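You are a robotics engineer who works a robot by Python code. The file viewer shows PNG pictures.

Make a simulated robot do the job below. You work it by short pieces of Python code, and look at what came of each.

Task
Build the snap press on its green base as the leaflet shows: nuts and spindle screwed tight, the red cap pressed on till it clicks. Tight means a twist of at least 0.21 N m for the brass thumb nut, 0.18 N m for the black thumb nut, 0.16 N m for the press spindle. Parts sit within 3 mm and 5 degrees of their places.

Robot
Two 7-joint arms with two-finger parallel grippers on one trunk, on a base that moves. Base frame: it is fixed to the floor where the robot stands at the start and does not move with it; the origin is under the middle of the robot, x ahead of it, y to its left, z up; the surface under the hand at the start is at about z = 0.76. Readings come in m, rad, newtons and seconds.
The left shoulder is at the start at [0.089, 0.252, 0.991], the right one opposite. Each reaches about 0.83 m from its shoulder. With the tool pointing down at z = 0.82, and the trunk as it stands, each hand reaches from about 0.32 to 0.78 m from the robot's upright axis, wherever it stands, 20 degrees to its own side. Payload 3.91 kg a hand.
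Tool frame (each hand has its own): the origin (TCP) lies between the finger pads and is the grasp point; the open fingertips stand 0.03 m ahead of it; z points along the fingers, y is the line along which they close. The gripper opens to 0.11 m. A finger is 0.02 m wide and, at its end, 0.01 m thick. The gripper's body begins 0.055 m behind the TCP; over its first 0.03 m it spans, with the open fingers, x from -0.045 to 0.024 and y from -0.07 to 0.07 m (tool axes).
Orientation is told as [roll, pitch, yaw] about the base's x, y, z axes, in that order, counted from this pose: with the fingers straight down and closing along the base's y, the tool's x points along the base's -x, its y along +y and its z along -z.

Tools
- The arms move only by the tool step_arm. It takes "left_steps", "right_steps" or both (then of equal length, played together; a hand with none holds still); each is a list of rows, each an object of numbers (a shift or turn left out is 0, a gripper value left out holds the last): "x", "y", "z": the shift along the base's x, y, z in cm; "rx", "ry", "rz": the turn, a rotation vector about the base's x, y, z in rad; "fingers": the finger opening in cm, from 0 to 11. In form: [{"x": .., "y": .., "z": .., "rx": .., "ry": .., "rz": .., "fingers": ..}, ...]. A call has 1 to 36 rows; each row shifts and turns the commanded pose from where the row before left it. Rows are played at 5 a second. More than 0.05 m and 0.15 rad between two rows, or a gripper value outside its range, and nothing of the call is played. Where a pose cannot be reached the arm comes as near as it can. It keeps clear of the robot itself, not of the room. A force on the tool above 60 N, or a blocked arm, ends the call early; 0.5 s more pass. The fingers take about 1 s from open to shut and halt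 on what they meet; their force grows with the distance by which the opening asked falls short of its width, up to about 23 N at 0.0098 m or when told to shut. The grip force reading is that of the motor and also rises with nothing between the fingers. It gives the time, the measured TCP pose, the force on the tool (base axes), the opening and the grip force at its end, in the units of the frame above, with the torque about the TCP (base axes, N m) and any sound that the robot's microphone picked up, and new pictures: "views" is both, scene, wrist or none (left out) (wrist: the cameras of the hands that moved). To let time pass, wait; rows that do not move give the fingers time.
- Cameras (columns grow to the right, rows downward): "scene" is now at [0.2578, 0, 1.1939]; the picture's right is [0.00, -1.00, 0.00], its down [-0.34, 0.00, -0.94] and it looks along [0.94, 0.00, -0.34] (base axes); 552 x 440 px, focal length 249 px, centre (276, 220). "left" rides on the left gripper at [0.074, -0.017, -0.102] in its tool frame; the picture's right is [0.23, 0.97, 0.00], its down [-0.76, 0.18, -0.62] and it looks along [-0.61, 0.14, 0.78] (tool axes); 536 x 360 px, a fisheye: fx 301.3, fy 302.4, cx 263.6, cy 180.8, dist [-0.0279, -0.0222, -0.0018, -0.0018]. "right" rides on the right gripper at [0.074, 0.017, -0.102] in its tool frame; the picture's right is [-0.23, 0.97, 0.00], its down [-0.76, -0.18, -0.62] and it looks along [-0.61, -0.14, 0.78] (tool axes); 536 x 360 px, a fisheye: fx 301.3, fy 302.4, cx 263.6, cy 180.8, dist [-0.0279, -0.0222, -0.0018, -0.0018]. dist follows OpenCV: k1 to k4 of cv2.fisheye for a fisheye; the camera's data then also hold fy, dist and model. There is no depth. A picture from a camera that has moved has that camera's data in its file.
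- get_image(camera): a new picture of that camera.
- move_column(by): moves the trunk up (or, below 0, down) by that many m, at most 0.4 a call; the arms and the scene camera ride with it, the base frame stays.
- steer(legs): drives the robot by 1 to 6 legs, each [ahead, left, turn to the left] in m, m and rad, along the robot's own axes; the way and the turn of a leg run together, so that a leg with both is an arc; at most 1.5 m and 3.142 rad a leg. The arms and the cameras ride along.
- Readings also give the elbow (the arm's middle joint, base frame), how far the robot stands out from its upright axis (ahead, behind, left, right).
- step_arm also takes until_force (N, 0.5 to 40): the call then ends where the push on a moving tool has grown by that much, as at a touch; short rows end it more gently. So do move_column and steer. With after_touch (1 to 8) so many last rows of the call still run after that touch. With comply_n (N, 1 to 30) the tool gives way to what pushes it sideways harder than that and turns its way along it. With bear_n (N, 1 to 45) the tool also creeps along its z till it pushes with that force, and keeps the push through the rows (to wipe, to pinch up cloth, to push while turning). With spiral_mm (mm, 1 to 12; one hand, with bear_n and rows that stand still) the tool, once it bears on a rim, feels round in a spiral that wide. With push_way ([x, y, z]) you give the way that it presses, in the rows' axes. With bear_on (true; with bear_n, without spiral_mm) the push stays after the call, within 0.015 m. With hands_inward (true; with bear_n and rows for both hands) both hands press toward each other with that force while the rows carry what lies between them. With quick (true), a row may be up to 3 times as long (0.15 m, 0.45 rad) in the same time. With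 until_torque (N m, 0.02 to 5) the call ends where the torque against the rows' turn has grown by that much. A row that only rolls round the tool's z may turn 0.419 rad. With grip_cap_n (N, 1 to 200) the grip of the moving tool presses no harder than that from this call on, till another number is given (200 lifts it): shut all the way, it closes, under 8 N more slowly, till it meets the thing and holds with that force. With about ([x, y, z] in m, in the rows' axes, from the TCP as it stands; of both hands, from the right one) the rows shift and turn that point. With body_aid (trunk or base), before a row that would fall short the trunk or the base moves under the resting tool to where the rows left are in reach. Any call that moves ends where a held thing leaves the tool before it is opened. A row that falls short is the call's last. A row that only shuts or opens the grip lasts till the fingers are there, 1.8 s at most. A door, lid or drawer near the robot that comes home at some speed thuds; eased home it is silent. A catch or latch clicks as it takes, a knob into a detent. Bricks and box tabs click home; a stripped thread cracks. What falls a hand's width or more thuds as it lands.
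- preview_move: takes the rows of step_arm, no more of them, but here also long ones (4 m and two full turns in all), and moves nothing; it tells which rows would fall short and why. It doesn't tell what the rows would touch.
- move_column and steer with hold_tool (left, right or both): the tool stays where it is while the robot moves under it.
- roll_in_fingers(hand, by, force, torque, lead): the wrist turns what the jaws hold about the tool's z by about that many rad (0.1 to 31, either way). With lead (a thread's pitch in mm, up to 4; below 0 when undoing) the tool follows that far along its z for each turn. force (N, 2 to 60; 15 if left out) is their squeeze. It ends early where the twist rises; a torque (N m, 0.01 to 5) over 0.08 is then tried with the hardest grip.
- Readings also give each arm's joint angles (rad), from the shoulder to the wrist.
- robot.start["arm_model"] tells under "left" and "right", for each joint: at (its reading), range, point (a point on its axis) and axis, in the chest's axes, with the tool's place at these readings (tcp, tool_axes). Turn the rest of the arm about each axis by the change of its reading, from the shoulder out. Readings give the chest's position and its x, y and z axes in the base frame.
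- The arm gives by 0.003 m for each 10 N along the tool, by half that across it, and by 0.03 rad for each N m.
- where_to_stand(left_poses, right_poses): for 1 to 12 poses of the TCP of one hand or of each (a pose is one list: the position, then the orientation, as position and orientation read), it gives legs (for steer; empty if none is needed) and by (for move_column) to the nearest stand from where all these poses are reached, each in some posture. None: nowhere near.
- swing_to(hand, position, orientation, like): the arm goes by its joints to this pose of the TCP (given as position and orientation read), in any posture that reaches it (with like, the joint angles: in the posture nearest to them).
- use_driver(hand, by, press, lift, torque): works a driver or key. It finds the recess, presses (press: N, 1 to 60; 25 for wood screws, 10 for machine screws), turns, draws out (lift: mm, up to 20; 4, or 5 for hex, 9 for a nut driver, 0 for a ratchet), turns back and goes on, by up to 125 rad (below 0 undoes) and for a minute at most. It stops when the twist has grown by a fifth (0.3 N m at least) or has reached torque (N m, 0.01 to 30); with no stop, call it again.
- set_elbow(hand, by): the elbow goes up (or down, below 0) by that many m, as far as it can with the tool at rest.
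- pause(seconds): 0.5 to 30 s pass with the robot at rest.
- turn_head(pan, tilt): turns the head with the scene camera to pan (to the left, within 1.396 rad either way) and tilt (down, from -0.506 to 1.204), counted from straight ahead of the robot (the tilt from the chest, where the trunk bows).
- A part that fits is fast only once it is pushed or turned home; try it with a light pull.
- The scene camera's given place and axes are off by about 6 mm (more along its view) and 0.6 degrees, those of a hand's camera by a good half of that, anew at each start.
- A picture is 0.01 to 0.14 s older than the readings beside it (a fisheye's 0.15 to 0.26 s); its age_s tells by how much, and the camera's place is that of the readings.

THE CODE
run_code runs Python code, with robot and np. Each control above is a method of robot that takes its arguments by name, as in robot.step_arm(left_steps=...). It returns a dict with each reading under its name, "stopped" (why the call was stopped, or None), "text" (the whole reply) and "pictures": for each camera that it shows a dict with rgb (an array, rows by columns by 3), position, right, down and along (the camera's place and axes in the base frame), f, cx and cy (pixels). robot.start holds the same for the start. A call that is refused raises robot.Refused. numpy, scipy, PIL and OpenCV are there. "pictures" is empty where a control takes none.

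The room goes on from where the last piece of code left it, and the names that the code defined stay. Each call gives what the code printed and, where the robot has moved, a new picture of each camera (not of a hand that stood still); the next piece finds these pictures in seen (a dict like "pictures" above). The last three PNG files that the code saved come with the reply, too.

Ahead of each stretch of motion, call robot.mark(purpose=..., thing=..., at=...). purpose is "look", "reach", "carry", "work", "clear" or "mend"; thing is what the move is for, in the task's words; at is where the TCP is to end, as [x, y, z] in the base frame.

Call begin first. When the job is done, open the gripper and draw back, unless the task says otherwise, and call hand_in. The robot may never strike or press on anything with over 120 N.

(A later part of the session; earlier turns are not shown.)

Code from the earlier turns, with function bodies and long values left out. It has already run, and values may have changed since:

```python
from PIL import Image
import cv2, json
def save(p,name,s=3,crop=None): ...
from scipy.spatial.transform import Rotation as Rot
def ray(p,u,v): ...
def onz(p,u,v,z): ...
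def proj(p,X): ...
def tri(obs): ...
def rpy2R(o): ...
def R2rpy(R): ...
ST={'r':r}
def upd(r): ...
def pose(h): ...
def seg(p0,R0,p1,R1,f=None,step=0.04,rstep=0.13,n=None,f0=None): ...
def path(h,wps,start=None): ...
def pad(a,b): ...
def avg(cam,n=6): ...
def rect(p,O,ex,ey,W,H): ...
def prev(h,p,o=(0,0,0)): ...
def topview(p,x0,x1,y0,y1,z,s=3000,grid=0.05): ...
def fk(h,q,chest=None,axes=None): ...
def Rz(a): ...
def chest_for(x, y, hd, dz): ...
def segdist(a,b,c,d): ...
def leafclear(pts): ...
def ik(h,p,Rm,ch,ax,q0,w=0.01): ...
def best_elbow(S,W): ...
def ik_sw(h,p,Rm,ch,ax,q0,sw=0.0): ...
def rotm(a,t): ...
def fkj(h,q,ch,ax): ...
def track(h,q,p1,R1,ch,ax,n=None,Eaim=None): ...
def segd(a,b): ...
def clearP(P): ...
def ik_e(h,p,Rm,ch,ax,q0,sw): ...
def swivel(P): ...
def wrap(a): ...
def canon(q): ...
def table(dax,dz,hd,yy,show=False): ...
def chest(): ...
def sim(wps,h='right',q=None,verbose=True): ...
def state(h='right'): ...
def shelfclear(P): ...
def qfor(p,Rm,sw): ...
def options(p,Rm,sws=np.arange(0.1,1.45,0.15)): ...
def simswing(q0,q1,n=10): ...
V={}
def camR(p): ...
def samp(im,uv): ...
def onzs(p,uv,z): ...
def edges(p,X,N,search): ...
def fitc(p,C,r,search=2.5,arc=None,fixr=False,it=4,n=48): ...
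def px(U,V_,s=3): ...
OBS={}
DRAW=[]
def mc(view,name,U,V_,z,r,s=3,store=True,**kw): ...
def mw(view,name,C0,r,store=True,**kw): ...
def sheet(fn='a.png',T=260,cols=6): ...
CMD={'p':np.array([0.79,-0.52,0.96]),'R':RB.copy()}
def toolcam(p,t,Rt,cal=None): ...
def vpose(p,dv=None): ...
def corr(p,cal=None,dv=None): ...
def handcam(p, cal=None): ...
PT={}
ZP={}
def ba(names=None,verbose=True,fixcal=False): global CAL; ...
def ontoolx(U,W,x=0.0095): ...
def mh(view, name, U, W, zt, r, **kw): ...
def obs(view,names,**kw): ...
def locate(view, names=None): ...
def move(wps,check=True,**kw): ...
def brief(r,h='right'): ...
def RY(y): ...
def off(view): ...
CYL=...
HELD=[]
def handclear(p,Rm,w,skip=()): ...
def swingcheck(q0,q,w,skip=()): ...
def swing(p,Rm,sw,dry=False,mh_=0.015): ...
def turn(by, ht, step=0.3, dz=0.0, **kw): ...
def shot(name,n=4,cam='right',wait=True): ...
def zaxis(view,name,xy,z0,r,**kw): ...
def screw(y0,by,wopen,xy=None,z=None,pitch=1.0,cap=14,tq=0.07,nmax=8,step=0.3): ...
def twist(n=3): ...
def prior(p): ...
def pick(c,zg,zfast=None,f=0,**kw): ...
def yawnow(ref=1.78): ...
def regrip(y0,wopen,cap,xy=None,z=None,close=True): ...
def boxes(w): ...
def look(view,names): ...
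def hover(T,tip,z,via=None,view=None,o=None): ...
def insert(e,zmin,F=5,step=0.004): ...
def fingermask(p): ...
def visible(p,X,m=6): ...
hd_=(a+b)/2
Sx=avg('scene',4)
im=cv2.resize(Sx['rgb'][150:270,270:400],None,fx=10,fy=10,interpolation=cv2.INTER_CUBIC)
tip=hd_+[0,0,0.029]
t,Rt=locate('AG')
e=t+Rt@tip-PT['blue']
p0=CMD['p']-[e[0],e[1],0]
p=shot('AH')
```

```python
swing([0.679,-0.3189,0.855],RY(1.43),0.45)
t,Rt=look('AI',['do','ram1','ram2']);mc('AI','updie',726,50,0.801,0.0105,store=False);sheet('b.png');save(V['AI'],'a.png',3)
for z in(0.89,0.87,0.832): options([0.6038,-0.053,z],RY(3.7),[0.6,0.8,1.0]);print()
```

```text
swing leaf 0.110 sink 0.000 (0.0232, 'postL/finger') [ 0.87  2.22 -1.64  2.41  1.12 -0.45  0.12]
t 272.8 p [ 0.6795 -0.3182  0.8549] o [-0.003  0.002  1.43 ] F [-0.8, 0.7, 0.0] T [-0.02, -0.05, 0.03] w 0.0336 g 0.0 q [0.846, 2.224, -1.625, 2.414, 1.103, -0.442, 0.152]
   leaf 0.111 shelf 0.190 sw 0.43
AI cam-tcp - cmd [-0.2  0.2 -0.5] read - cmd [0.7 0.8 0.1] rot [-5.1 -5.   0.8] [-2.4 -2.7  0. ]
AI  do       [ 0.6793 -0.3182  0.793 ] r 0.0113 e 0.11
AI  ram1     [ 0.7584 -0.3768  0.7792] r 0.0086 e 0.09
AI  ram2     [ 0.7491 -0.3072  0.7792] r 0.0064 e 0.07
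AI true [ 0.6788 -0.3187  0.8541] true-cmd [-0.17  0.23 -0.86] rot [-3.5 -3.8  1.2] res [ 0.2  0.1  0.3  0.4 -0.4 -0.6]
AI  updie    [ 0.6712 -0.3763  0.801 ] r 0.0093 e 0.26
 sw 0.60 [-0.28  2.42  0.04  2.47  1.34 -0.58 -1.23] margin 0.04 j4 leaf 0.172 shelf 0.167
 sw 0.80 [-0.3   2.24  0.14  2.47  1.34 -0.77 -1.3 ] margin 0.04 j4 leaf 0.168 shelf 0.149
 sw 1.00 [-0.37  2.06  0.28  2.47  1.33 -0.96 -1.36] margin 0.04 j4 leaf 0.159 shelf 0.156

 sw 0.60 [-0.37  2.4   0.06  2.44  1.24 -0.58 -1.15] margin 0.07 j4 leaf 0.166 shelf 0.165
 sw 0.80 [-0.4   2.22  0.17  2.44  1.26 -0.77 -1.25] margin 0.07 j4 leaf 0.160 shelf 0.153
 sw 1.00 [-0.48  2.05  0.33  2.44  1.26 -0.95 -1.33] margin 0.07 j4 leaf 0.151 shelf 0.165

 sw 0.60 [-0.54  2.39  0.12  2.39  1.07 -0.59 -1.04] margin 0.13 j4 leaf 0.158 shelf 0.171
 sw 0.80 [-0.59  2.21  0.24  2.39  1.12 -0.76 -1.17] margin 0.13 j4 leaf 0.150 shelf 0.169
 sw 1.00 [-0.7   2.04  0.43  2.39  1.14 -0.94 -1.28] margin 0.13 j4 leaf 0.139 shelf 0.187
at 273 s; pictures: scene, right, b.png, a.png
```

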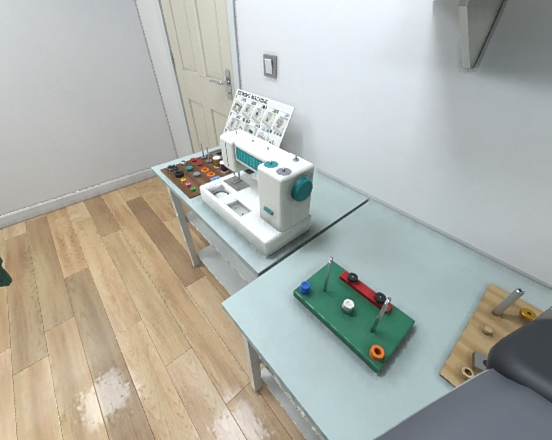

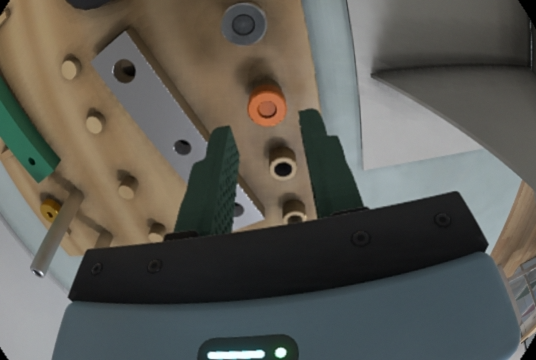

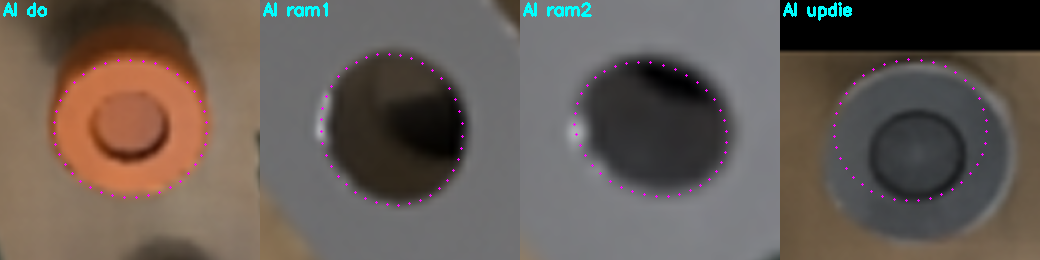

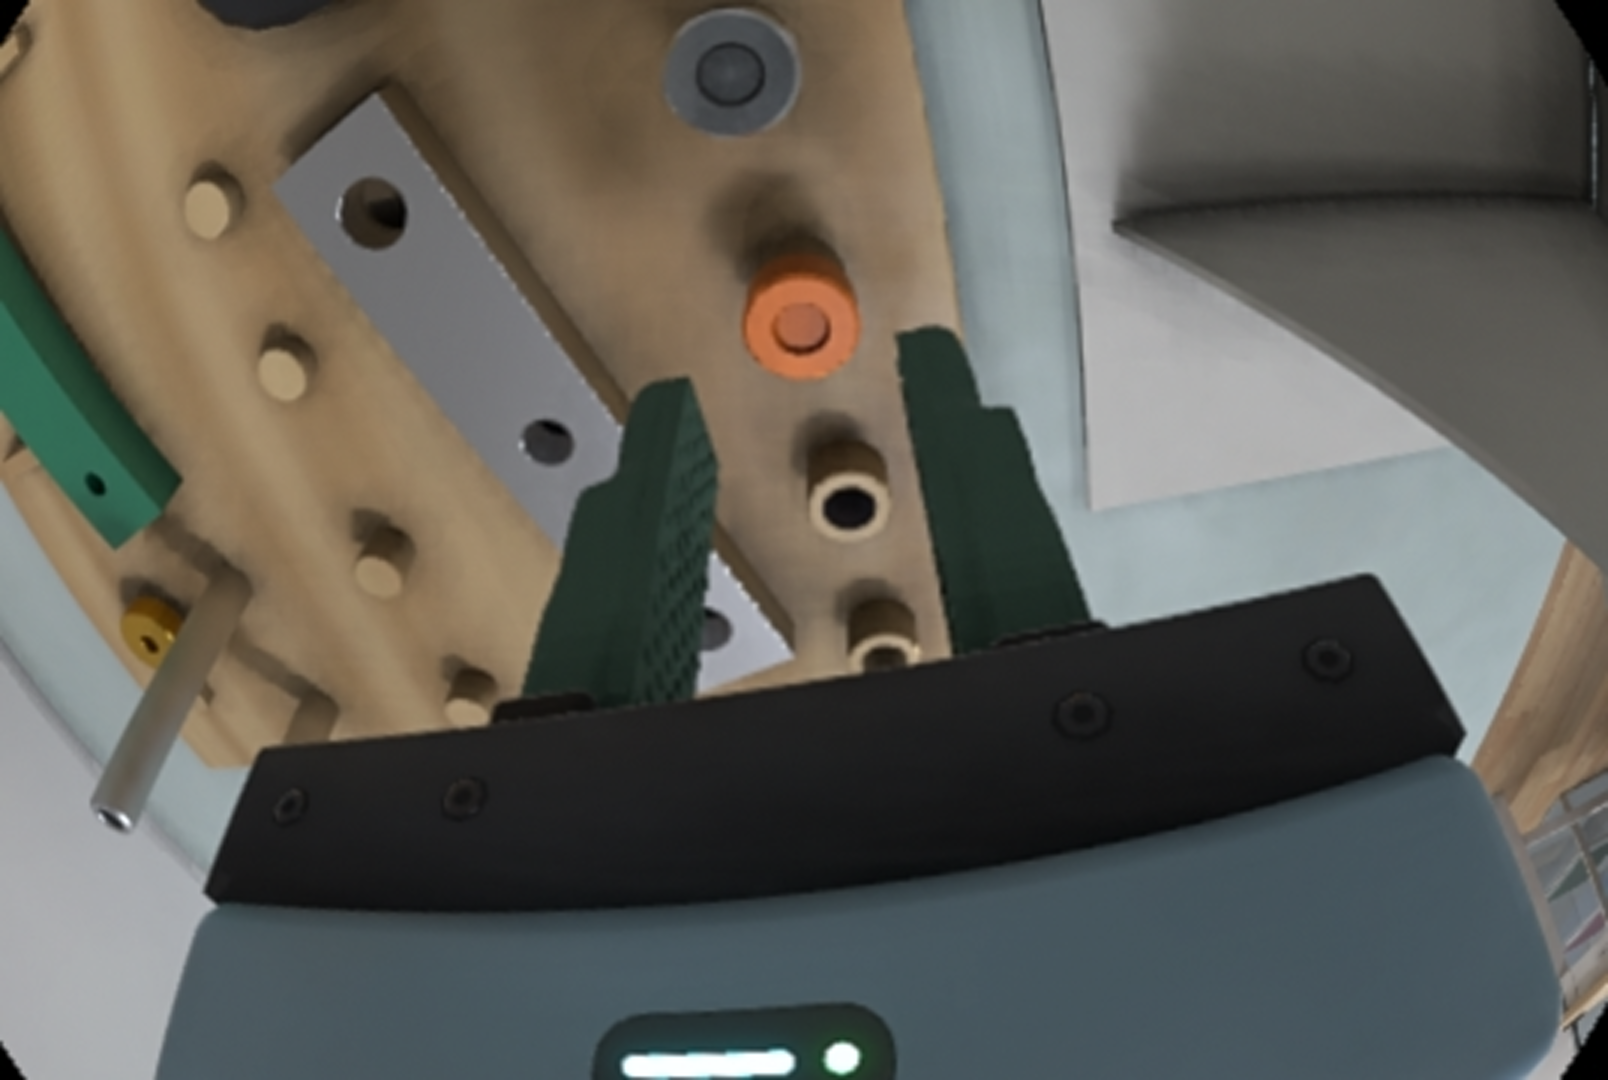

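```python
mc('AI','updie',731,73,0.801,0.0105);DRAW.clear()
c=np.array([0.679,-0.3187,0.793])
pick(c,0.8138,zfast=0.84)
p=shot('AJ')
a=mh('AJ','die',803,433,0.0205,0.0058,search=3);b=mh('AJ','dieo',803,433,0.0205,0.012,search=3,arc=[(-0.9,0.9),(2.3,4.0)],fixr=True);hd_=(a+b)/2;sheet('b.png')
HELD[:]=[('die',(-0.012,-0.012,0.02),(0.012,0.012,0.052))]
robot.mark(purpose="carry",thing="orange die",at=[0.6038,-0.053,0.832])
move([dict(p=[CMD['p'][0],CMD['p'][1],0.845],step=0.011),dict(p=[0.69,-0.31,0.885])])
swing([0.6038,-0.057,0.888],RY(3.7),0.8,dry=True)
simswing(ST['r']['right_joint angles'],qfor([0.6038,-0.057,0.888],RY(3.7),0.8)[0],8)
```

```text
AI  updie    [ 0.672  -0.3735  0.801 ] r 0.0116 e 0.13
t 273.9 p [ 0.6787 -0.3184  0.8401] o [-0.003  0.002  1.43 ] F [-0.2, 0.8, 1.0] T [0.03, 0.01, 0.02] w 0.0336 g 0.0 q [0.895, 2.176, -1.672, 2.393, 1.044, -0.464, 0.19]
   leaf 0.108 shelf 0.191 sw 0.45
t 275.4 p [ 0.6788 -0.3188  0.8137] o [-0.003  0.002  1.43 ] F [-0.2, 0.1, -0.7] T [-0.02, 0.04, 0.01] w 0.0336 g 0.0 q [0.946, 2.091, -1.744, 2.344, 0.934, -0.478, 0.278]
   leaf 0.110 shelf 0.189 sw 0.45
t 276.0 p [ 0.6789 -0.3188  0.814 ] o [-0.003  0.002  1.43 ] F [0.2, 0.8, 0.6] T [0.02, -0.01, -0.01] w 0.0227 g 23.0 q [0.946, 2.091, -1.744, 2.344, 0.935, -0.478, 0.278]
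   leaf 0.110 shelf 0.189 sw 0.45
AJ cam-tcp - cmd [ 0.7  0.  -1.7] read - cmd [-0.1 -0.1  0.2] rot [-1.9 -3.5  1. ] [-2.4 -2.7  0. ]
AJ die tool [-0.0004 -0.0002  0.0205] r 0.0060 e 0.05
AJ dieo tool [-0.0014 -0.0001  0.0205] r 0.0120 e 0.47
t 278.0 p [ 0.6903 -0.3092  0.8847] o [ 0.004 -0.001  1.428] F [-0.5, 1.1, -0.3] T [0.01, -0.05, -0.02] w 0.0227 g 22.7 q [0.77, 2.307, -1.499, 2.421, 1.365, -0.419, -0.044]
   leaf 0.128 shelf 0.200 sw 0.44
swing leaf 0.125 sink 0.000 (0.0257, 'postR/body') [-0.3   2.23  0.12  2.47  1.33 -0.77 -1.3 ]
   [ 0.691 -0.311  0.884] tilt 0.01 leaf 0.128 shelf 0.200 [ 0.64 -0.42  1.36]
   [ 0.704 -0.282  0.892] tilt 0.04 leaf 0.133 shelf 0.189 [ 0.66 -0.4   1.36]
   [ 0.709 -0.25   0.897] tilt 0.08 leaf 0.131 shelf 0.178 [ 0.67 -0.37  1.37]
   [ 0.707 -0.216  0.899] tilt 0.10 leaf 0.126 shelf 0.168 [ 0.69 -0.34  1.36]
   [ 0.698 -0.181  0.898] tilt 0.10 leaf 0.126 shelf 0.160 [ 0.7  -0.31  1.36]
   [ 0.682 -0.147  0.895] tilt 0.10 leaf 0.131 shelf 0.153 [ 0.71 -0.29  1.35]
   [ 0.66  -0.114  0.891] tilt 0.08 leaf 0.140 shelf 0.148 [ 0.72 -0.26  1.34]
   [ 0.634 -0.084  0.889] tilt 0.05 leaf 0.152 shelf 0.147 [ 0.73 -0.24  1.32]
   [ 0.604 -0.057  0.888] tilt 0.01 leaf 0.163 shelf 0.150 [ 0.74 -0.22  1.3 ]
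at 278 s; pictures: scene, right, b.png
```

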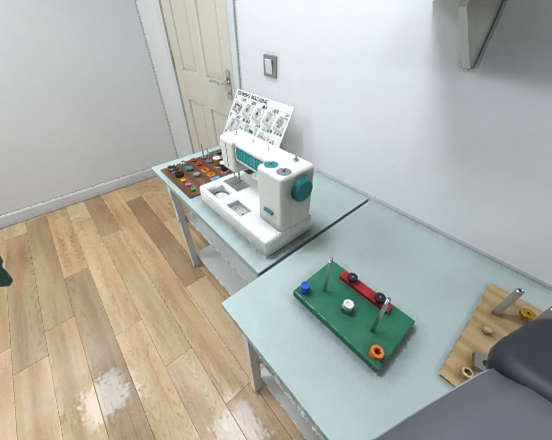

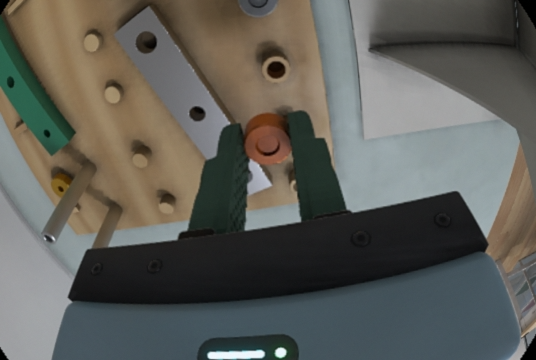

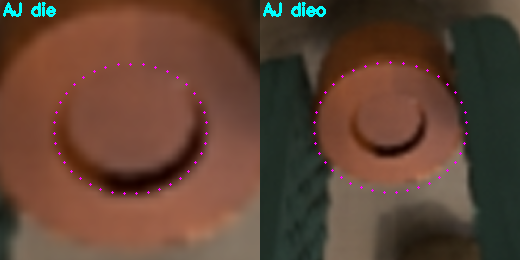

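```python
hd_=np.array([-0.0001,-0.0002,0.0205]);tip=hd_+[0,0,0.029]
swing([0.6038,-0.0535,0.888],RY(3.7),0.8)
p=shot('AK');save(p,'a.png',3)
mw('AK','orange',PT['orange'],0.0068);obs('AK',['studR'],search=1.3);t,Rt=locate('AK');sheet('b.png')
e=t+Rt@tip-PT['orange'];print((e*1000).round(2))
```

```text
swing leaf 0.127 sink 0.000 (0.0233, 'postR/finger') [-0.31  2.23  0.14  2.46  1.34 -0.77 -1.31]
t 281.7 p [ 0.6037 -0.0535  0.8886] o [ 0.     0.003 -2.586] F [-0.8, 0.0, 0.1] T [0.0, 0.0, 0.02] w 0.0227 g 22.6 q [-0.323, 2.239, 0.133, 2.461, 1.326, -0.759, -1.29]
   leaf 0.167 shelf 0.150 sw 0.79
AK cam-tcp - cmd [-0.4 -1.2 -1.2] read - cmd [-0.1 -0.1  0.7] rot [ 3.3 -3.8 -1.1] [ 1.1 -1.7 -2.8]
AK  orange   [ 0.6036 -0.0529  0.7991] r 0.0067 e 0.13
AK studR not visible
AK true [ 0.6038 -0.0537  0.8879] true-cmd [ 0.02 -0.17 -0.15] rot [ 2.2 -2.8 -1.9] res [-0. -0.]
[-0.05 -0.66 39.24]
at 282 s; pictures: scene, right, a.png, b.png
```

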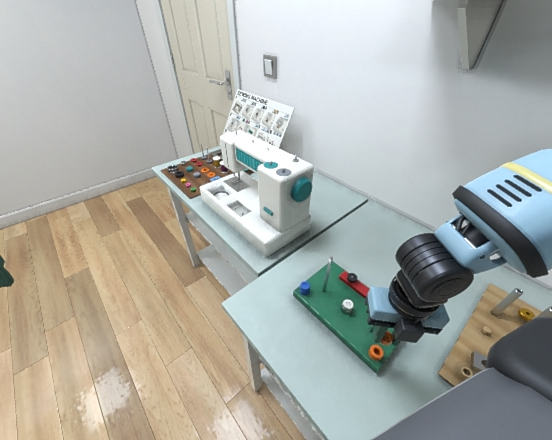

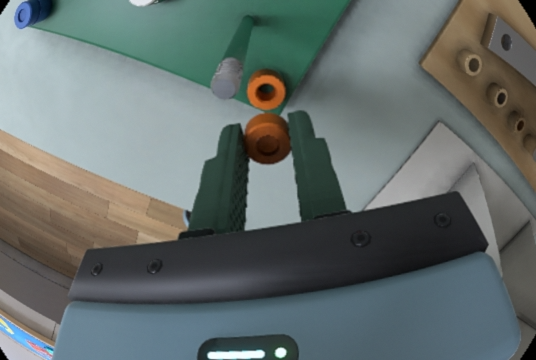

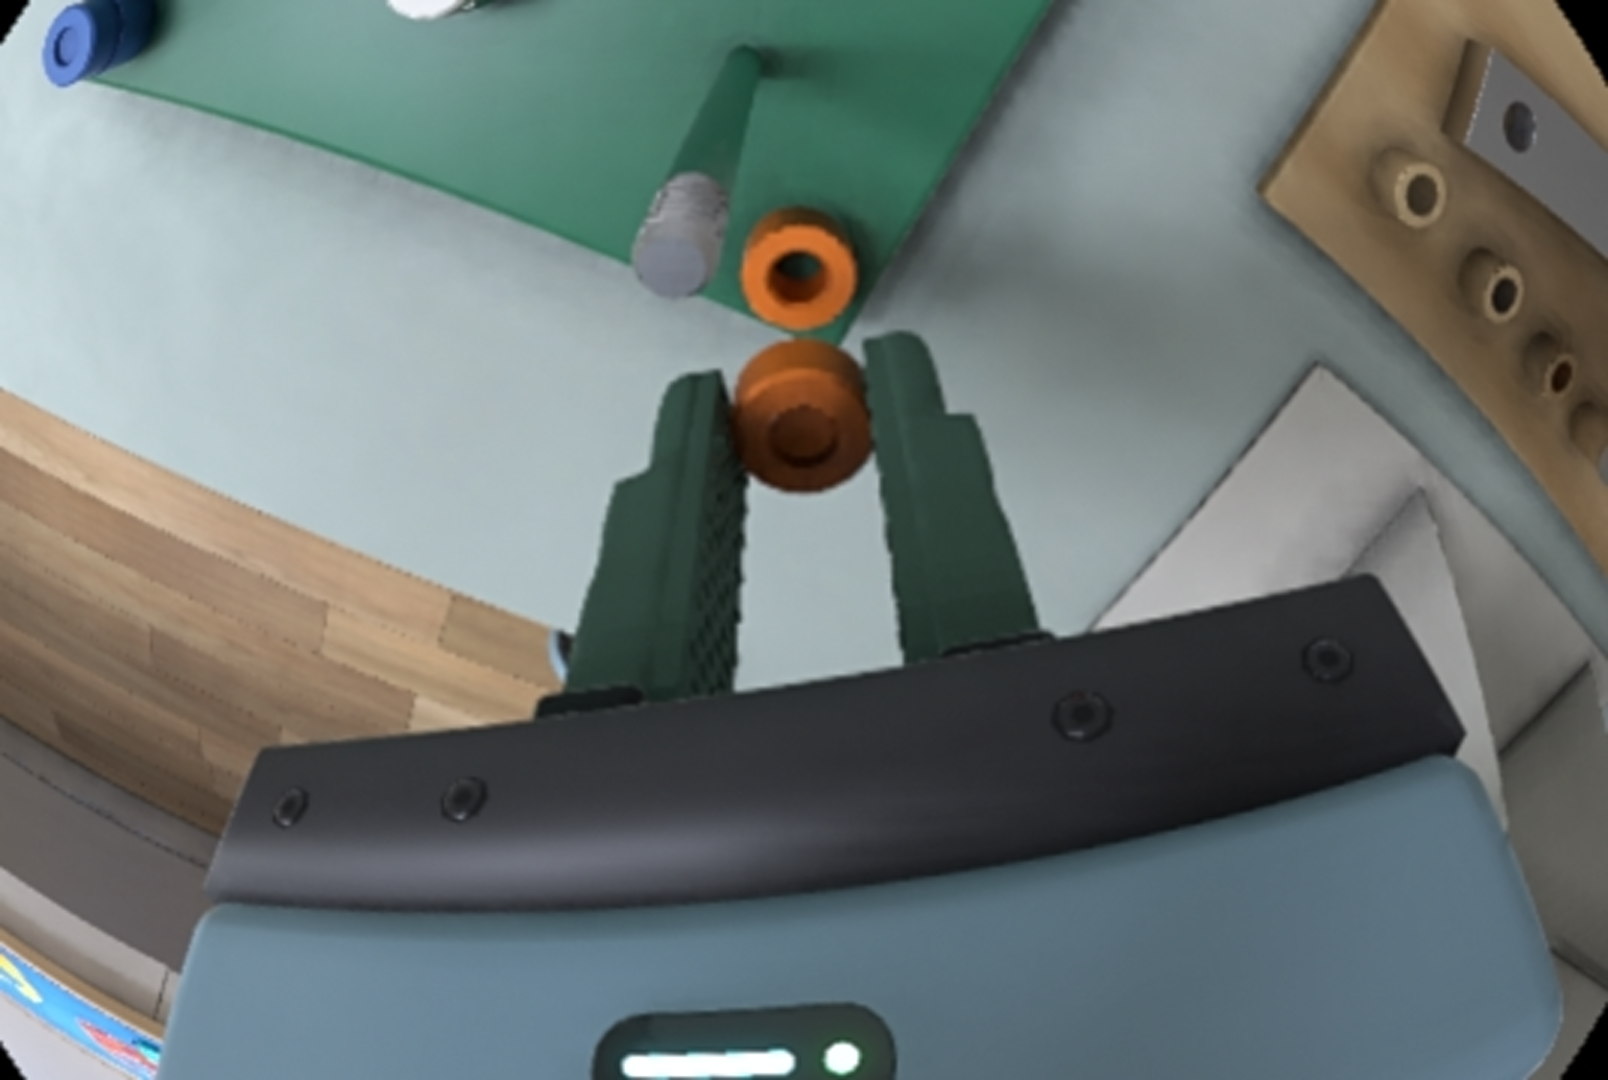

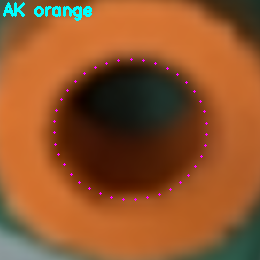

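```python
mc('AK','postR',672,265,0.9172,0.003,search=1.5,fixr=True)
p0=CMD['p']-[e[0],e[1],0]
move([dict(p=[p0[0],p0[1],0.857],step=0.012)])
r=insert([0,0],0.826,F=6)
p=shot('AL');print('head top above socket',vpose(p)[0][2]-0.0205-PT['orange'][2]);mh('AL','die',803,433,0.0205,0.0058,search=2);sheet('b.png');save(p,'a.png',3)
if r['right_position'][2]<0.8355:
    HELD[:]=[]
    robot.mark(purpose="clear",thing="orange die",at=[0.604,-0.053,0.89])
    move([dict(f=3.2),dict(p=[CMD['p'][0],CMD['p'][1],0.86],step=0.015),dict(p=[CMD['p'][0],CMD['p'][1],0.892])])
```

```text
AK  postR    [ 0.6454 -0.0261  0.9172] r 0.0030 e 0.06
t 283.1 p [ 0.6031 -0.0538  0.8571] o [ 0.     0.003 -2.586] F [-0.2, 0.4, -0.6] T [0.01, 0.0, 0.05] w 0.0227 g 22.8 q [-0.469, 2.241, 0.173, 2.419, 1.199, -0.737, -1.204]
   leaf 0.157 shelf 0.158 sw 0.77
t 285.5 p [ 0.603  -0.0532  0.832 ] o [ 0.     0.003 -2.586] F [-1.0, 0.2, 0.6] T [-0.01, 0.02, 0.0] w 0.0227 g 22.8 q [-0.588, 2.246, 0.215, 2.379, 1.107, -0.724, -1.141] stopped in row 9 (right hand): the force on the tool changed by as much as was asked; the commanded pose now lies on the row's line, as far along as the tool got
   leaf 0.151 shelf 0.168 sw 0.76
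AL cam-tcp - cmd [ 0.8 -1.  -0.6] read - cmd [-0.8 -0.4  0. ] rot [ 3.2 -2.6 -3.3] [ 1.6 -2.5 -2.8]
head top above socket 0.012272782268372251
AL die tool [-0.0005 -0.0002  0.0205] r 0.0059 e 0.05
t 287.6 p [ 0.6041 -0.0538  0.8922] o [ 0.     0.002 -2.586] F [-1.0, 0.4, -0.8] T [0.02, 0.04, -0.02] w 0.0319 g 0.0 q [-0.298, 2.253, 0.119, 2.466, 1.346, -0.747, -1.299]
   leaf 0.170 shelf 0.150 sw 0.78
at 288 s; pictures: scene, right, b.png, a.png
```

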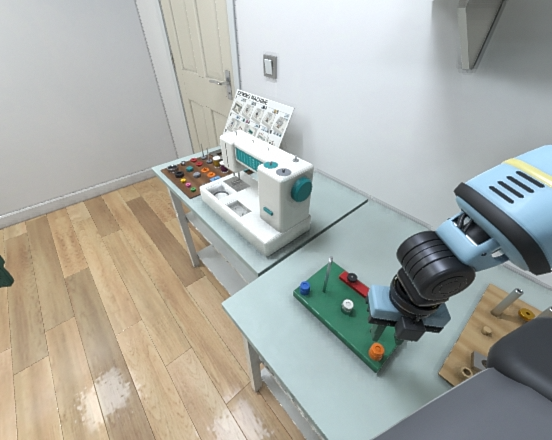

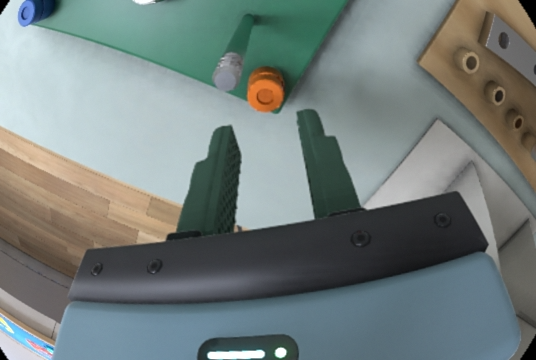

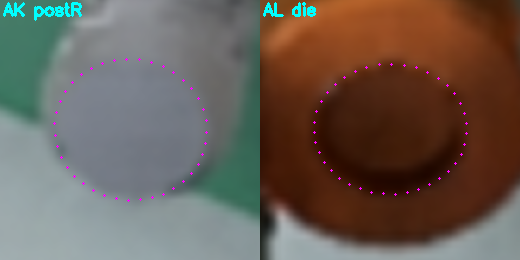

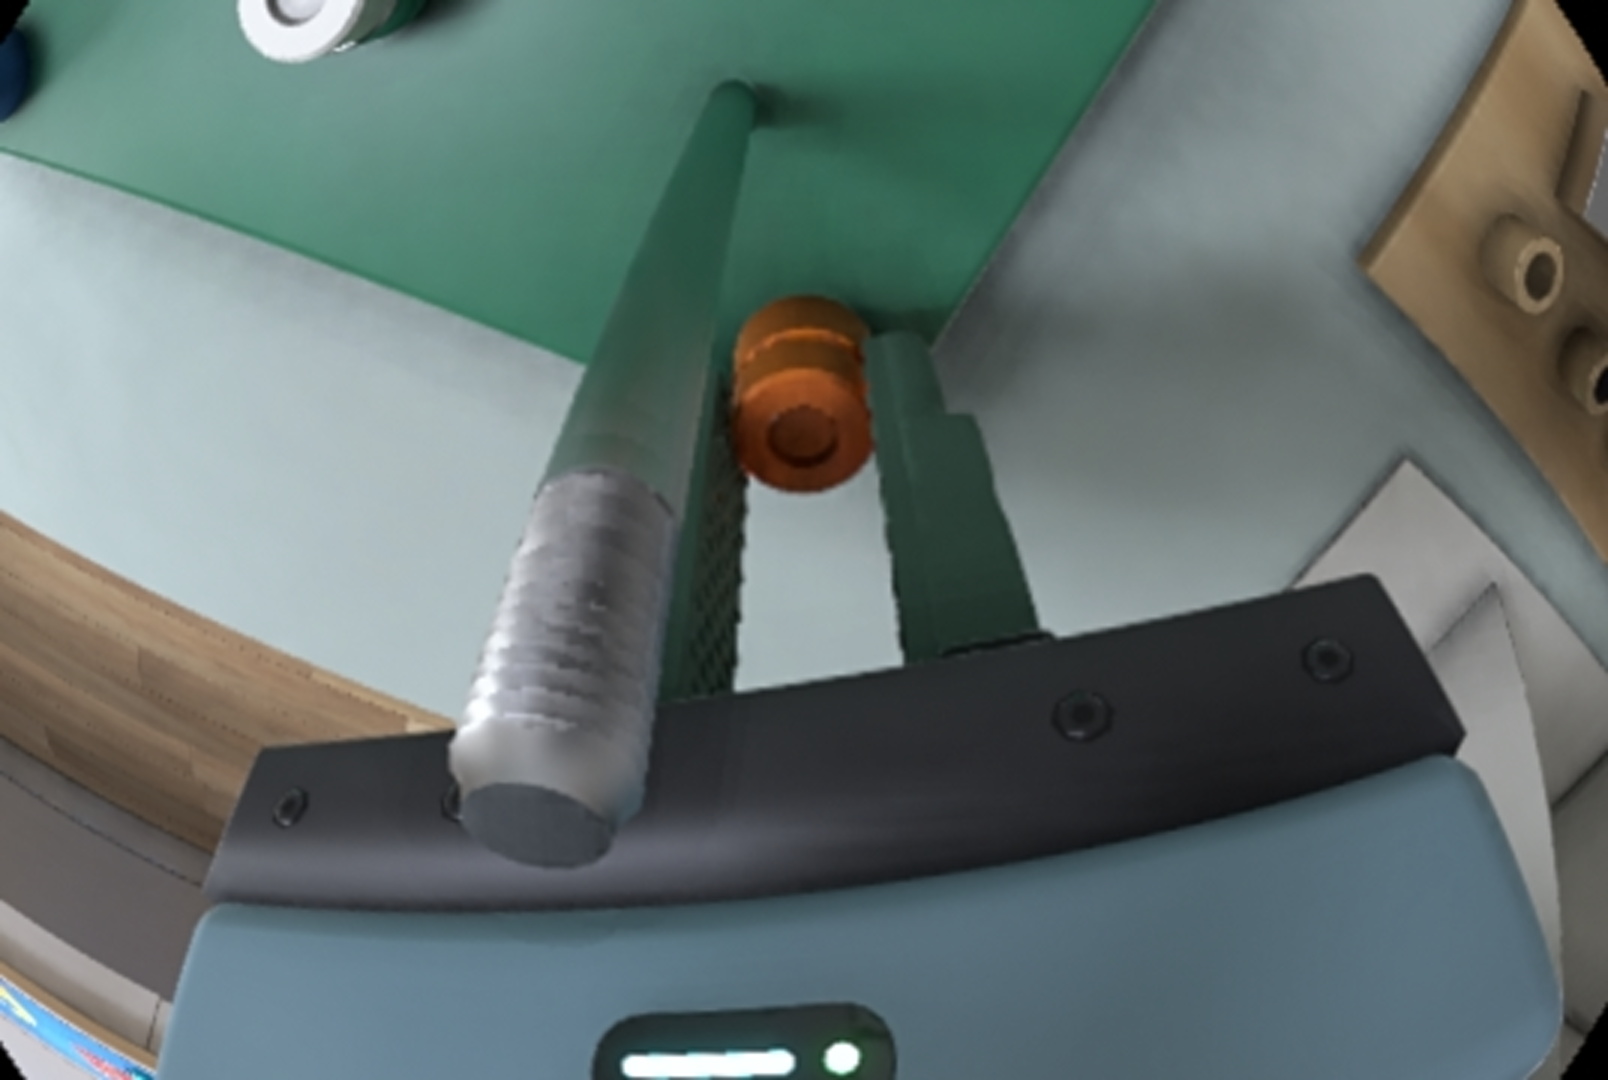

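```python
V['AL']['free']=False;V['AH']['free']=False;V['AC']['free']=False
ba(verbose=False)
for n in('postR','postL','anvil','slv1','slv2','updie'):print(n,PT[n])
CYL['slv1']=(*PT['slv1'][:2],0.0075,0.866);CYL['slv2']=(*PT['slv2'][:2],0.0075,0.866)
robot.mark(purpose="reach",thing="steel sleeve",at=[0.8968,-0.2376,0.86])
options([0.8968,-0.2376,0.93],RY(1.43),[0.4,0.6,0.8,1.0]);options([0.8968,-0.2376,0.86],RY(1.43),[0.4,0.6,0.8,1.0])
swing([0.8968,-0.2376,0.935],RY(1.43),0.55,dry=True)
simswing(ST['r']['right_joint angles'],qfor([0.8968,-0.2376,0.935],RY(1.43),0.55)[0],8)
```

```text
cal [-4.05  2.48 -3.65  2.2  -1.54 -2.25] sd [1.21 0.98 0.82 0.26 0.22 0.39] a 0.0097 cost 119.2 n 219
postR [ 0.6461 -0.0258  0.9178]
postL [0.6655 0.1127 0.9178]
anvil [0.6558 0.0435 0.7994]
slv1 [ 0.8969 -0.2378  0.8655]
slv2 [ 0.8887 -0.2973  0.8654]
updie [ 0.6716 -0.3736  0.8028]
 sw 0.40 [ 0.25  2.21 -0.88  1.7   2.47 -0.67 -0.91] margin 0.36 j2 leaf 0.196 shelf 0.134
 sw 0.60 [ 0.45  2.12 -0.9   1.7   2.22 -0.78 -0.75] margin 0.45 j2 leaf 0.192 shelf 0.142
 sw 0.80 [ 0.69  2.03 -0.98  1.7   2.03 -0.92 -0.64] margin 0.53 j2 leaf 0.186 shelf 0.156
 sw 1.00 [ 1.    1.96 -1.12  1.7   1.86 -1.06 -0.57] margin 0.61 j2 leaf 0.177 shelf 0.176
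 sw 0.40 [ 0.1   2.06 -0.79  1.65  2.37 -0.57 -0.84] margin 0.49 j5 leaf 0.185 shelf 0.145
 sw 0.60 [ 0.34  1.97 -0.87  1.65  2.11 -0.69 -0.68] margin 0.60 j2 leaf 0.180 shelf 0.155
 sw 0.80 [ 0.68  1.89 -1.04  1.65  1.91 -0.83 -0.59] margin 0.68 j2 leaf 0.172 shelf 0.174
 sw 1.00 [ 1.14  1.83 -1.34  1.65  1.75 -0.98 -0.54] margin 0.73 j2 leaf 0.160 shelf 0.200
swing leaf 0.170 sink -0.001 (-0.0005, 'postR/finger') [ 0.4   2.15 -0.89  1.71  2.29 -0.76 -0.79]
   [ 0.604 -0.053  0.893] tilt nan leaf 0.170 shelf 0.150 [ 0.73 -0.21  1.31]
   [ 0.651 -0.063  0.893] tilt 0.06 leaf 0.178 shelf 0.147 [ 0.73 -0.23  1.32]
   [ 0.696 -0.078  0.896] tilt 0.10 leaf 0.190 shelf 0.146 [ 0.73 -0.25  1.33]
   [ 0.737 -0.097  0.901] tilt 0.12 leaf 0.194 shelf 0.146 [ 0.72 -0.27  1.33]
   [ 0.776 -0.12   0.907] tilt 0.12 leaf 0.194 shelf 0.146 [ 0.72 -0.28  1.34]
   [ 0.811 -0.146  0.914] tilt 0.11 leaf 0.194 shelf 0.147 [ 0.72 -0.3   1.34]
   [ 0.842 -0.174  0.921] tilt 0.08 leaf 0.195 shelf 0.145 [ 0.71 -0.32  1.34]
   [ 0.871 -0.205  0.928] tilt 0.05 leaf 0.194 shelf 0.142 [ 0.71 -0.34  1.34]
   [ 0.897 -0.238  0.935] tilt nan leaf 0.194 shelf 0.138 [ 0.7  -0.36  1.33]
at 288 s; pictures: none, as the robot has not moved
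```

```python
def lineclear(wps,w=None,skip=()):
    w=ST['r']['right_width'] if w is None else w;p,Rm=CMD['p'],CMD['R'];best=(9,'')
    for wp in wps:
        p1=np.array(wp.get('p',p),float);R1=wp.get('R',Rm);rv=Rot.from_matrix(R1@Rm.T).as_rotvec()
        for s in np.linspace(0,1,12):best=min(best,handclear(p+s*(p1-p),Rot.from_rotvec(rv*s).as_matrix()@Rm,w,skip))
        p,Rm=p1,R1
    return best
w=[dict(p=[0.675,-0.125,0.90])];hc=lineclear(w);print(hc);assert hc[0]>0.015
move([dict(w[0],f=2.6)])
swing([0.8969,-0.2378,0.935],RY(1.43),0.55)
t,Rt=look('AM',['slv1','slv2','ram3','brass1']);sheet('b.png');save(V['AM'],'a.png',3)
```

```text
(0.0282, 'postR/finger')
t 288.6 p [ 0.6748 -0.1263  0.8999] o [-0.003  0.003 -2.585] F [0.6, -0.6, 0.6] T [0.0, -0.01, 0.03] w 0.0259 g 0.0 q [0.154, 2.196, -0.476, 2.428, 1.443, -0.623, -1.742]
   leaf 0.141 shelf 0.149 sw 0.65
swing leaf 0.141 sink -0.001 (0.0296, 'slv1/finger') [ 0.4   2.15 -0.89  1.71  2.29 -0.76 -0.79]
t 290.7 p [ 0.8972 -0.2368  0.9358] o [ 0.    -0.002  1.43 ] F [0.5, -0.7, -0.4] T [0.01, 0.0, 0.04] w 0.0259 g 0.0 q [0.45, 2.135, -0.902, 1.703, 2.248, -0.791, -0.763]
   leaf 0.192 shelf 0.140 sw 0.59
AM cam-tcp - cmd [-0.8 -0.6 -0.4] read - cmd [0.2 0.9 0.4] rot [ 0.3 -0.6  3.5] [0. 0. 0.]
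AM  slv1     [ 0.8972 -0.2382  0.8655] r 0.0049 e 0.07
AM  slv2     [ 0.8888 -0.2975  0.8654] r 0.0043 e 0.12
AM  ram3     [ 0.7389 -0.2376  0.78  ] r 0.0085 e 0.09
AM  brass1   [ 0.9385 -0.2963  0.7793] r 0.0041 e 0.05
AM true [ 0.8966 -0.2375  0.9351] true-cmd [-0.3   0.32  0.13] rot [-0.3 -0.8  2.4] res [-0.3 -0.1  0.3  0.1 -0.1 -0.2  0.   0.1]
at 291 s; pictures: scene, right, b.png, a.png
```

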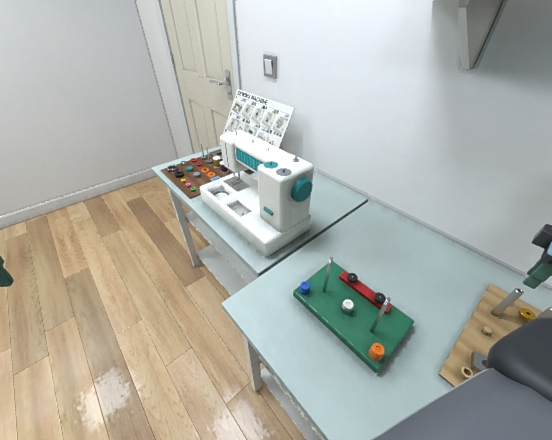

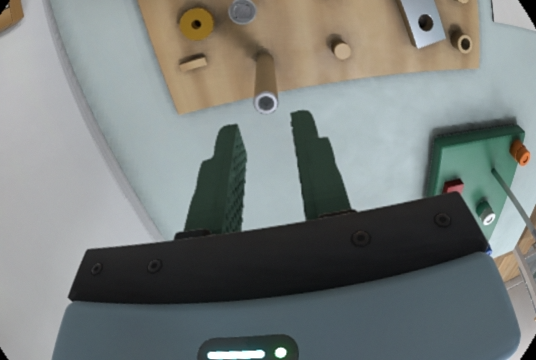

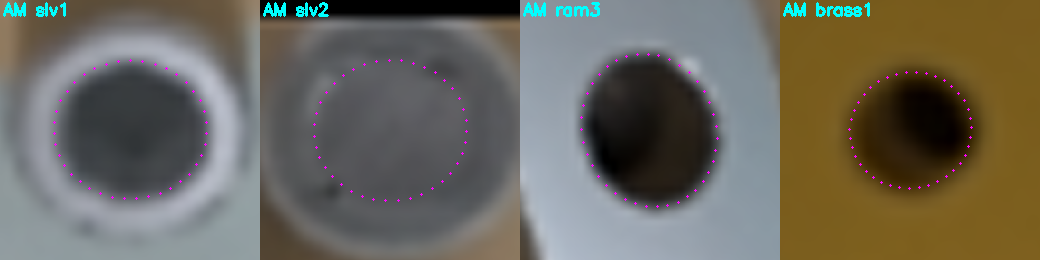

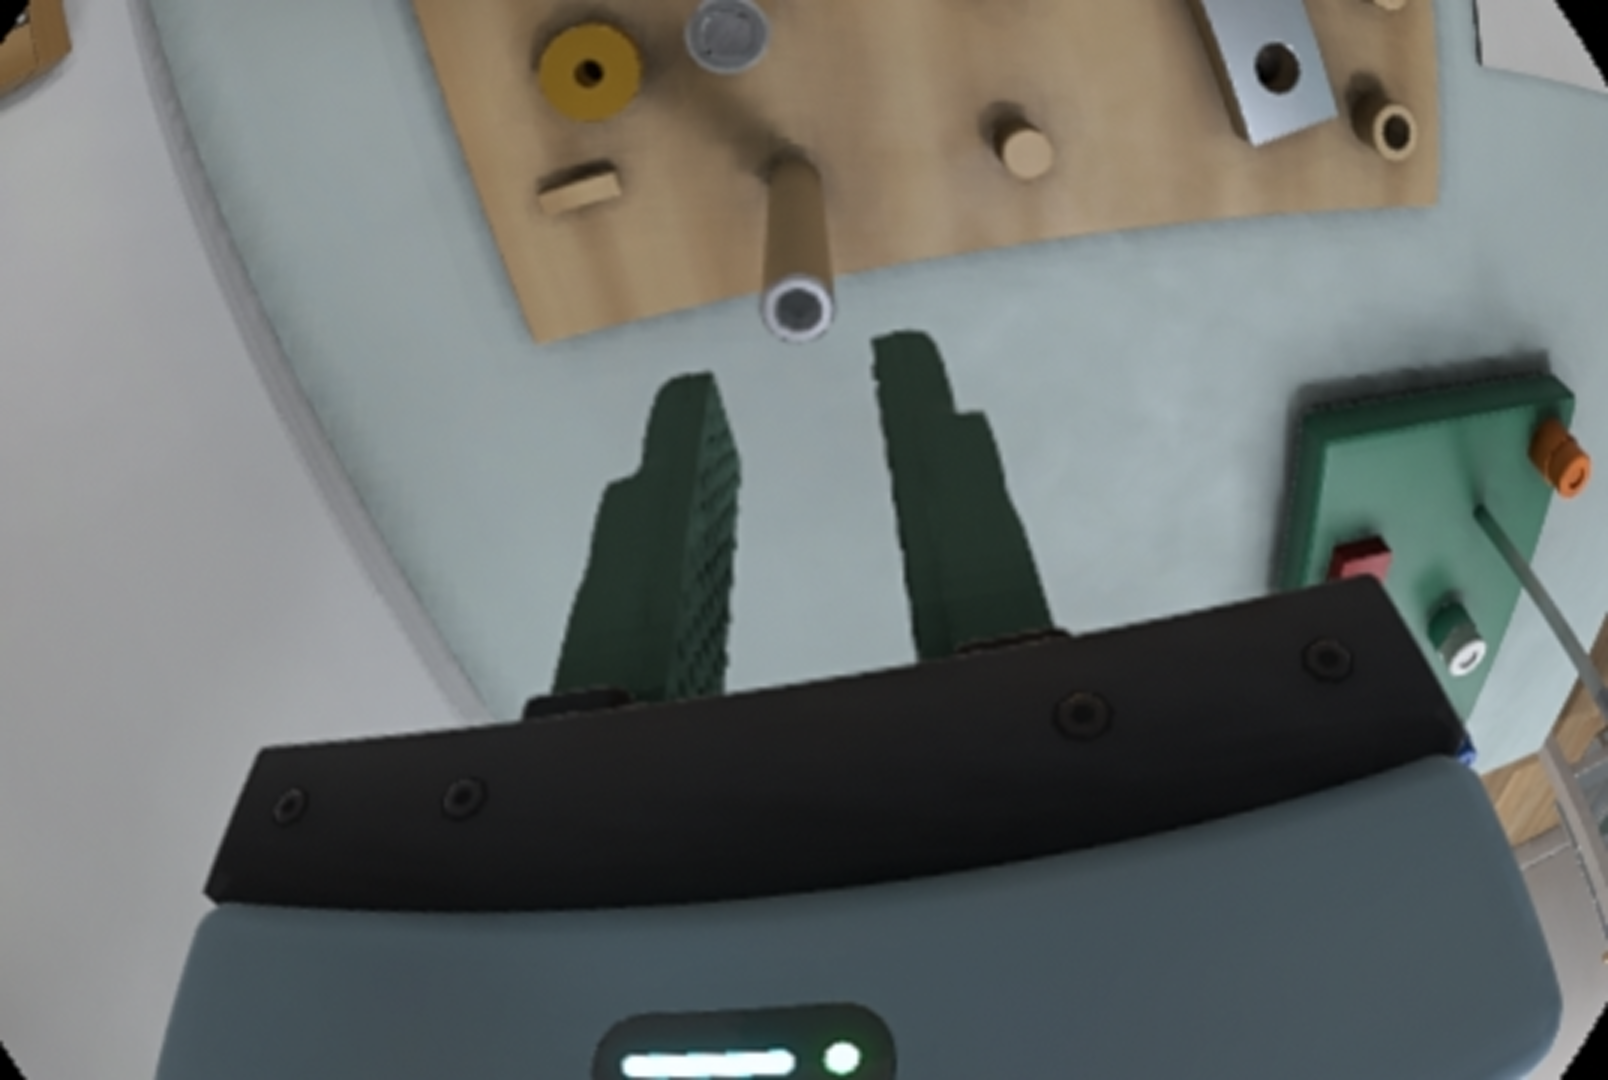

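```python
c=PT['slv1']-0.6*off('AM')
pick(c,0.8605,zfast=0.90)
p=shot('AN');save(p,'a.png',3)
U,W=(proj(handcam(p),[0,0,0.005])[0]+.5)*3-.5
hs=mh('AN','top',U,W,-0.005,0.0048,search=3);sheet('b.png')
```

```text
t 291.9 p [ 0.8961 -0.2384  0.899 ] o [0.002 0.    1.43 ] F [0.6, 0.3, 0.7] T [0.0, 0.0, -0.02] w 0.0259 g 0.0 q [0.403, 2.061, -0.894, 1.684, 2.189, -0.737, -0.731]
   leaf 0.187 shelf 0.148 sw 0.59
t 294.0 p [ 0.8976 -0.2381  0.8601] o [0.   0.   1.43] F [0.1, 0.0, -0.5] T [0.01, -0.02, 0.01] w 0.0259 g 0.0 q [0.349, 1.972, -0.871, 1.644, 2.121, -0.693, -0.693]
   leaf 0.179 shelf 0.155 sw 0.60
t 294.6 p [ 0.8971 -0.2385  0.8615] o [0.   0.   1.43] F [0.7, 0.0, -0.3] T [-0.02, -0.01, 0.01] w 0.0156 g 23.0 q [0.349, 1.972, -0.871, 1.646, 2.121, -0.695, -0.693]
   leaf 0.179 shelf 0.156 sw 0.60
AN cam-tcp - cmd [ 0.4 -0.7 -0.2] read - cmd [ 0.1 -0.6  1. ] rot [-0.3  0.   4.4] [0. 0. 0.]
AN top tool [-0.      0.0004 -0.005 ] r 0.0048 e 0.14
at 295 s; pictures: scene, right, a.png, b.png
```

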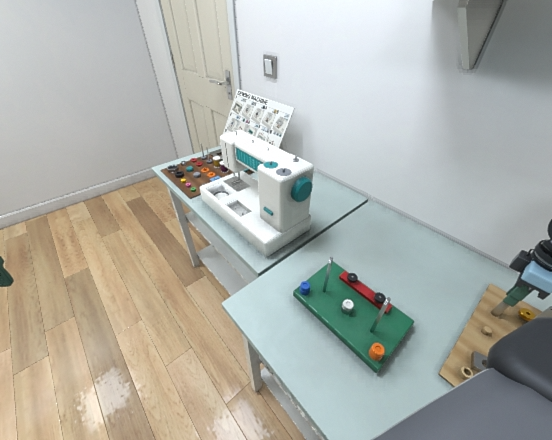

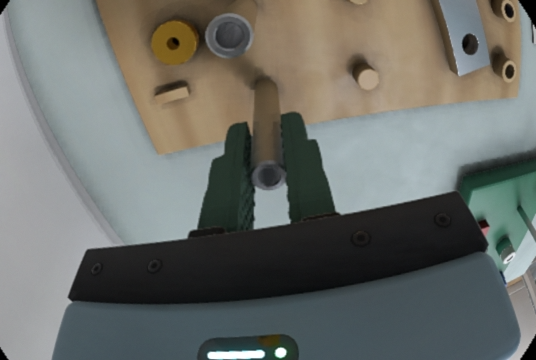

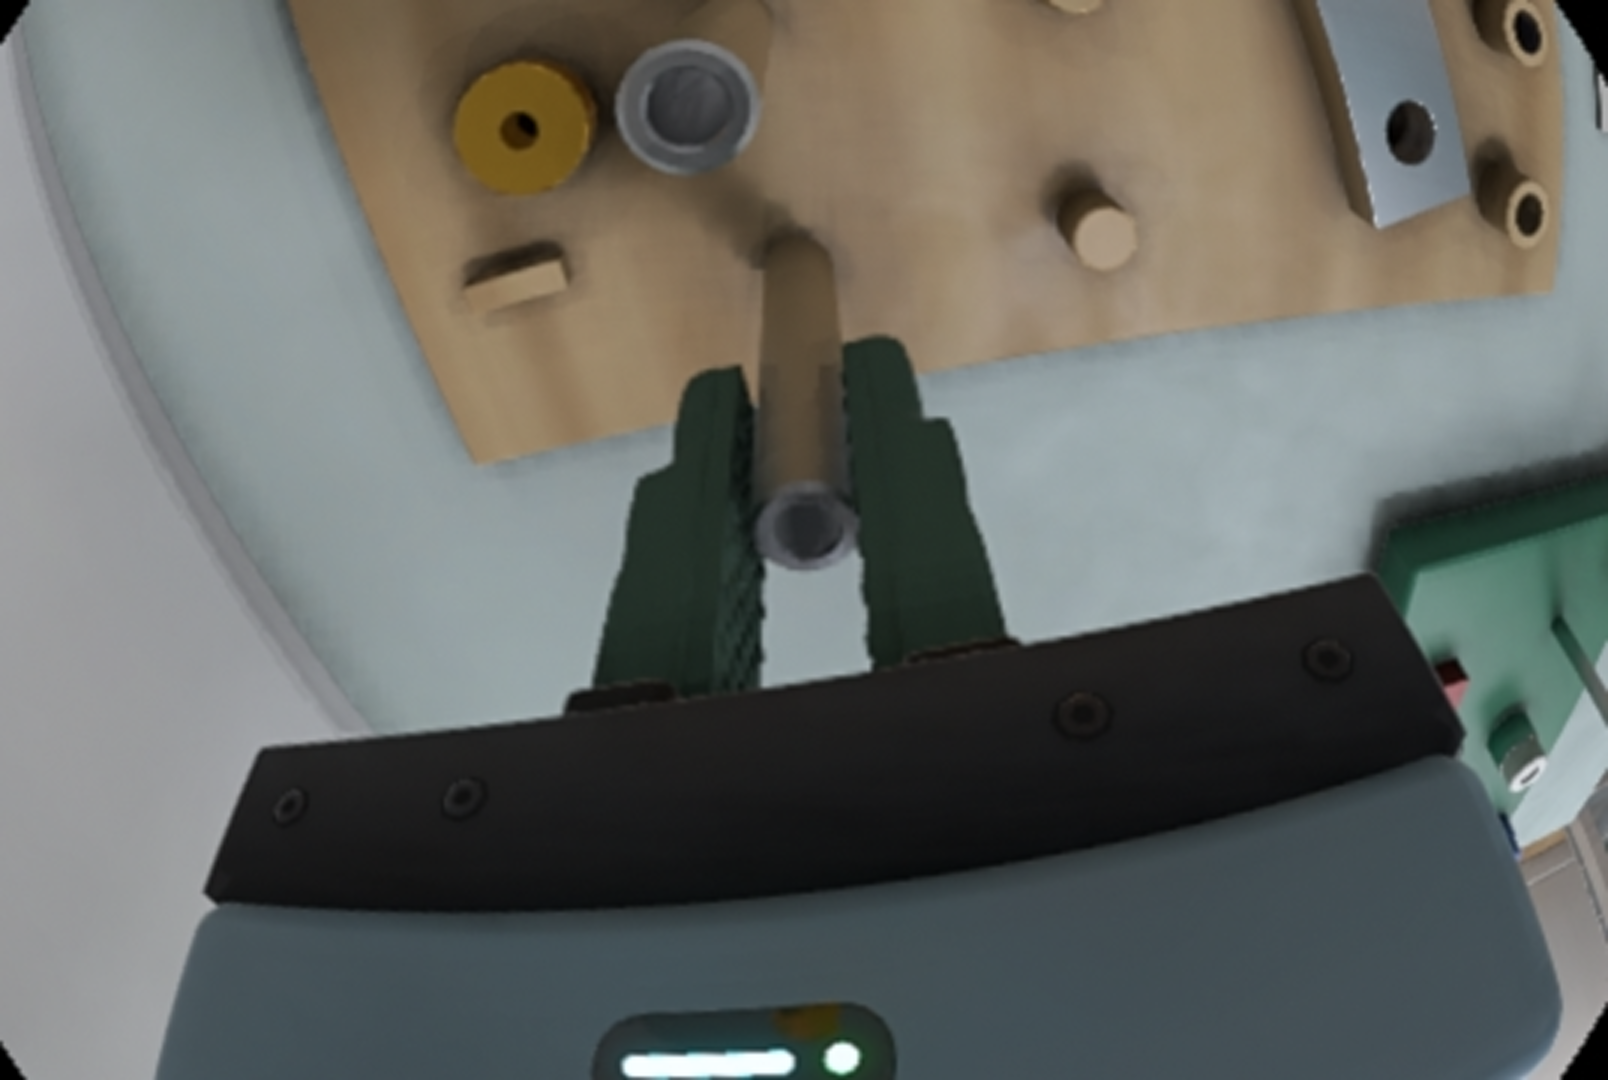

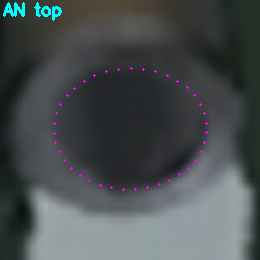

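```python
CYL.pop('slv1');HELD[:]=[('sleeve',(-0.008,-0.008,-0.005),(0.008,0.008,0.098))]
robot.mark(purpose="carry",thing="steel sleeve",at=[0.6655,0.1127,0.88])
move([dict(p=[CMD['p'][0],CMD['p'][1],0.90],step=0.014),dict(p=[0.875,-0.2,0.99])])
options([0.6655,0.1127,1.048],RY(1.43),[0.85,1.0,1.15]);options([0.6655,0.1127,0.88],RY(1.43),[0.85,1.0,1.15])
swing([0.6655,0.1127,1.05],RY(1.43),1.1)
p=shot('AO');save(p,'a.png',3);save(p,'b.png',12,crop=(225,45,310,135))
```

```text
t 296.8 p [ 0.8742 -0.2002  0.9921] o [0.   0.   1.43] F [-0.4, -0.3, -0.2] T [0.01, -0.02, -0.01] w 0.0156 g 23.2 q [0.482, 2.238, -0.791, 1.801, 2.248, -0.887, -0.651]
   leaf 0.200 shelf 0.129 sw 0.65
 sw 0.85 [-0.26  2.44  0.51  1.87  2.16 -1.1   0.34] margin 0.12 j2 leaf 0.201 shelf 0.183
 sw 1.00 [-0.35  2.35  0.66  1.87  2.04 -1.21  0.41] margin 0.22 j2 leaf 0.197 shelf 0.165
 sw 1.15 [-0.47  2.26  0.85  1.87  1.94 -1.32  0.46] margin 0.30 j2 leaf 0.190 shelf 0.159
 sw 0.85 [-0.69  2.42  0.57  1.84  1.81 -0.85  0.52] margin 0.14 j2 leaf 0.183 shelf 0.190
 sw 1.00 [-0.79  2.33  0.73  1.84  1.7  -0.97  0.55] margin 0.23 j2 leaf 0.172 shelf 0.193
 sw 1.15 [-0.92  2.25  0.92  1.84  1.61 -1.09  0.57] margin 0.24 j1 leaf 0.159 shelf 0.207
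swing leaf 0.192 sink 0.000 (0.0323, 'postL/sleeve') [-0.42  2.29  0.78  1.86  1.98 -1.28  0.44]
t 300.3 p [0.6647 0.1126 1.0499] o [ 0.003 -0.002  1.429] F [0.5, -0.5, -0.3] T [-0.01, 0.02, 0.02] w 0.0156 g 23.5 q [-0.389, 2.304, 0.756, 1.866, 2.0, -1.269, 0.433]
   leaf 0.191 shelf 0.161 sw 1.08
AO cam-tcp - cmd [-1.3 -1.  -0.9] read - cmd [-0.7  0.   0.1] rot [ 1.1 -1.5  2.2] [2.1 0.7 0. ]
at 301 s; pictures: scene, right, a.png, b.png
```

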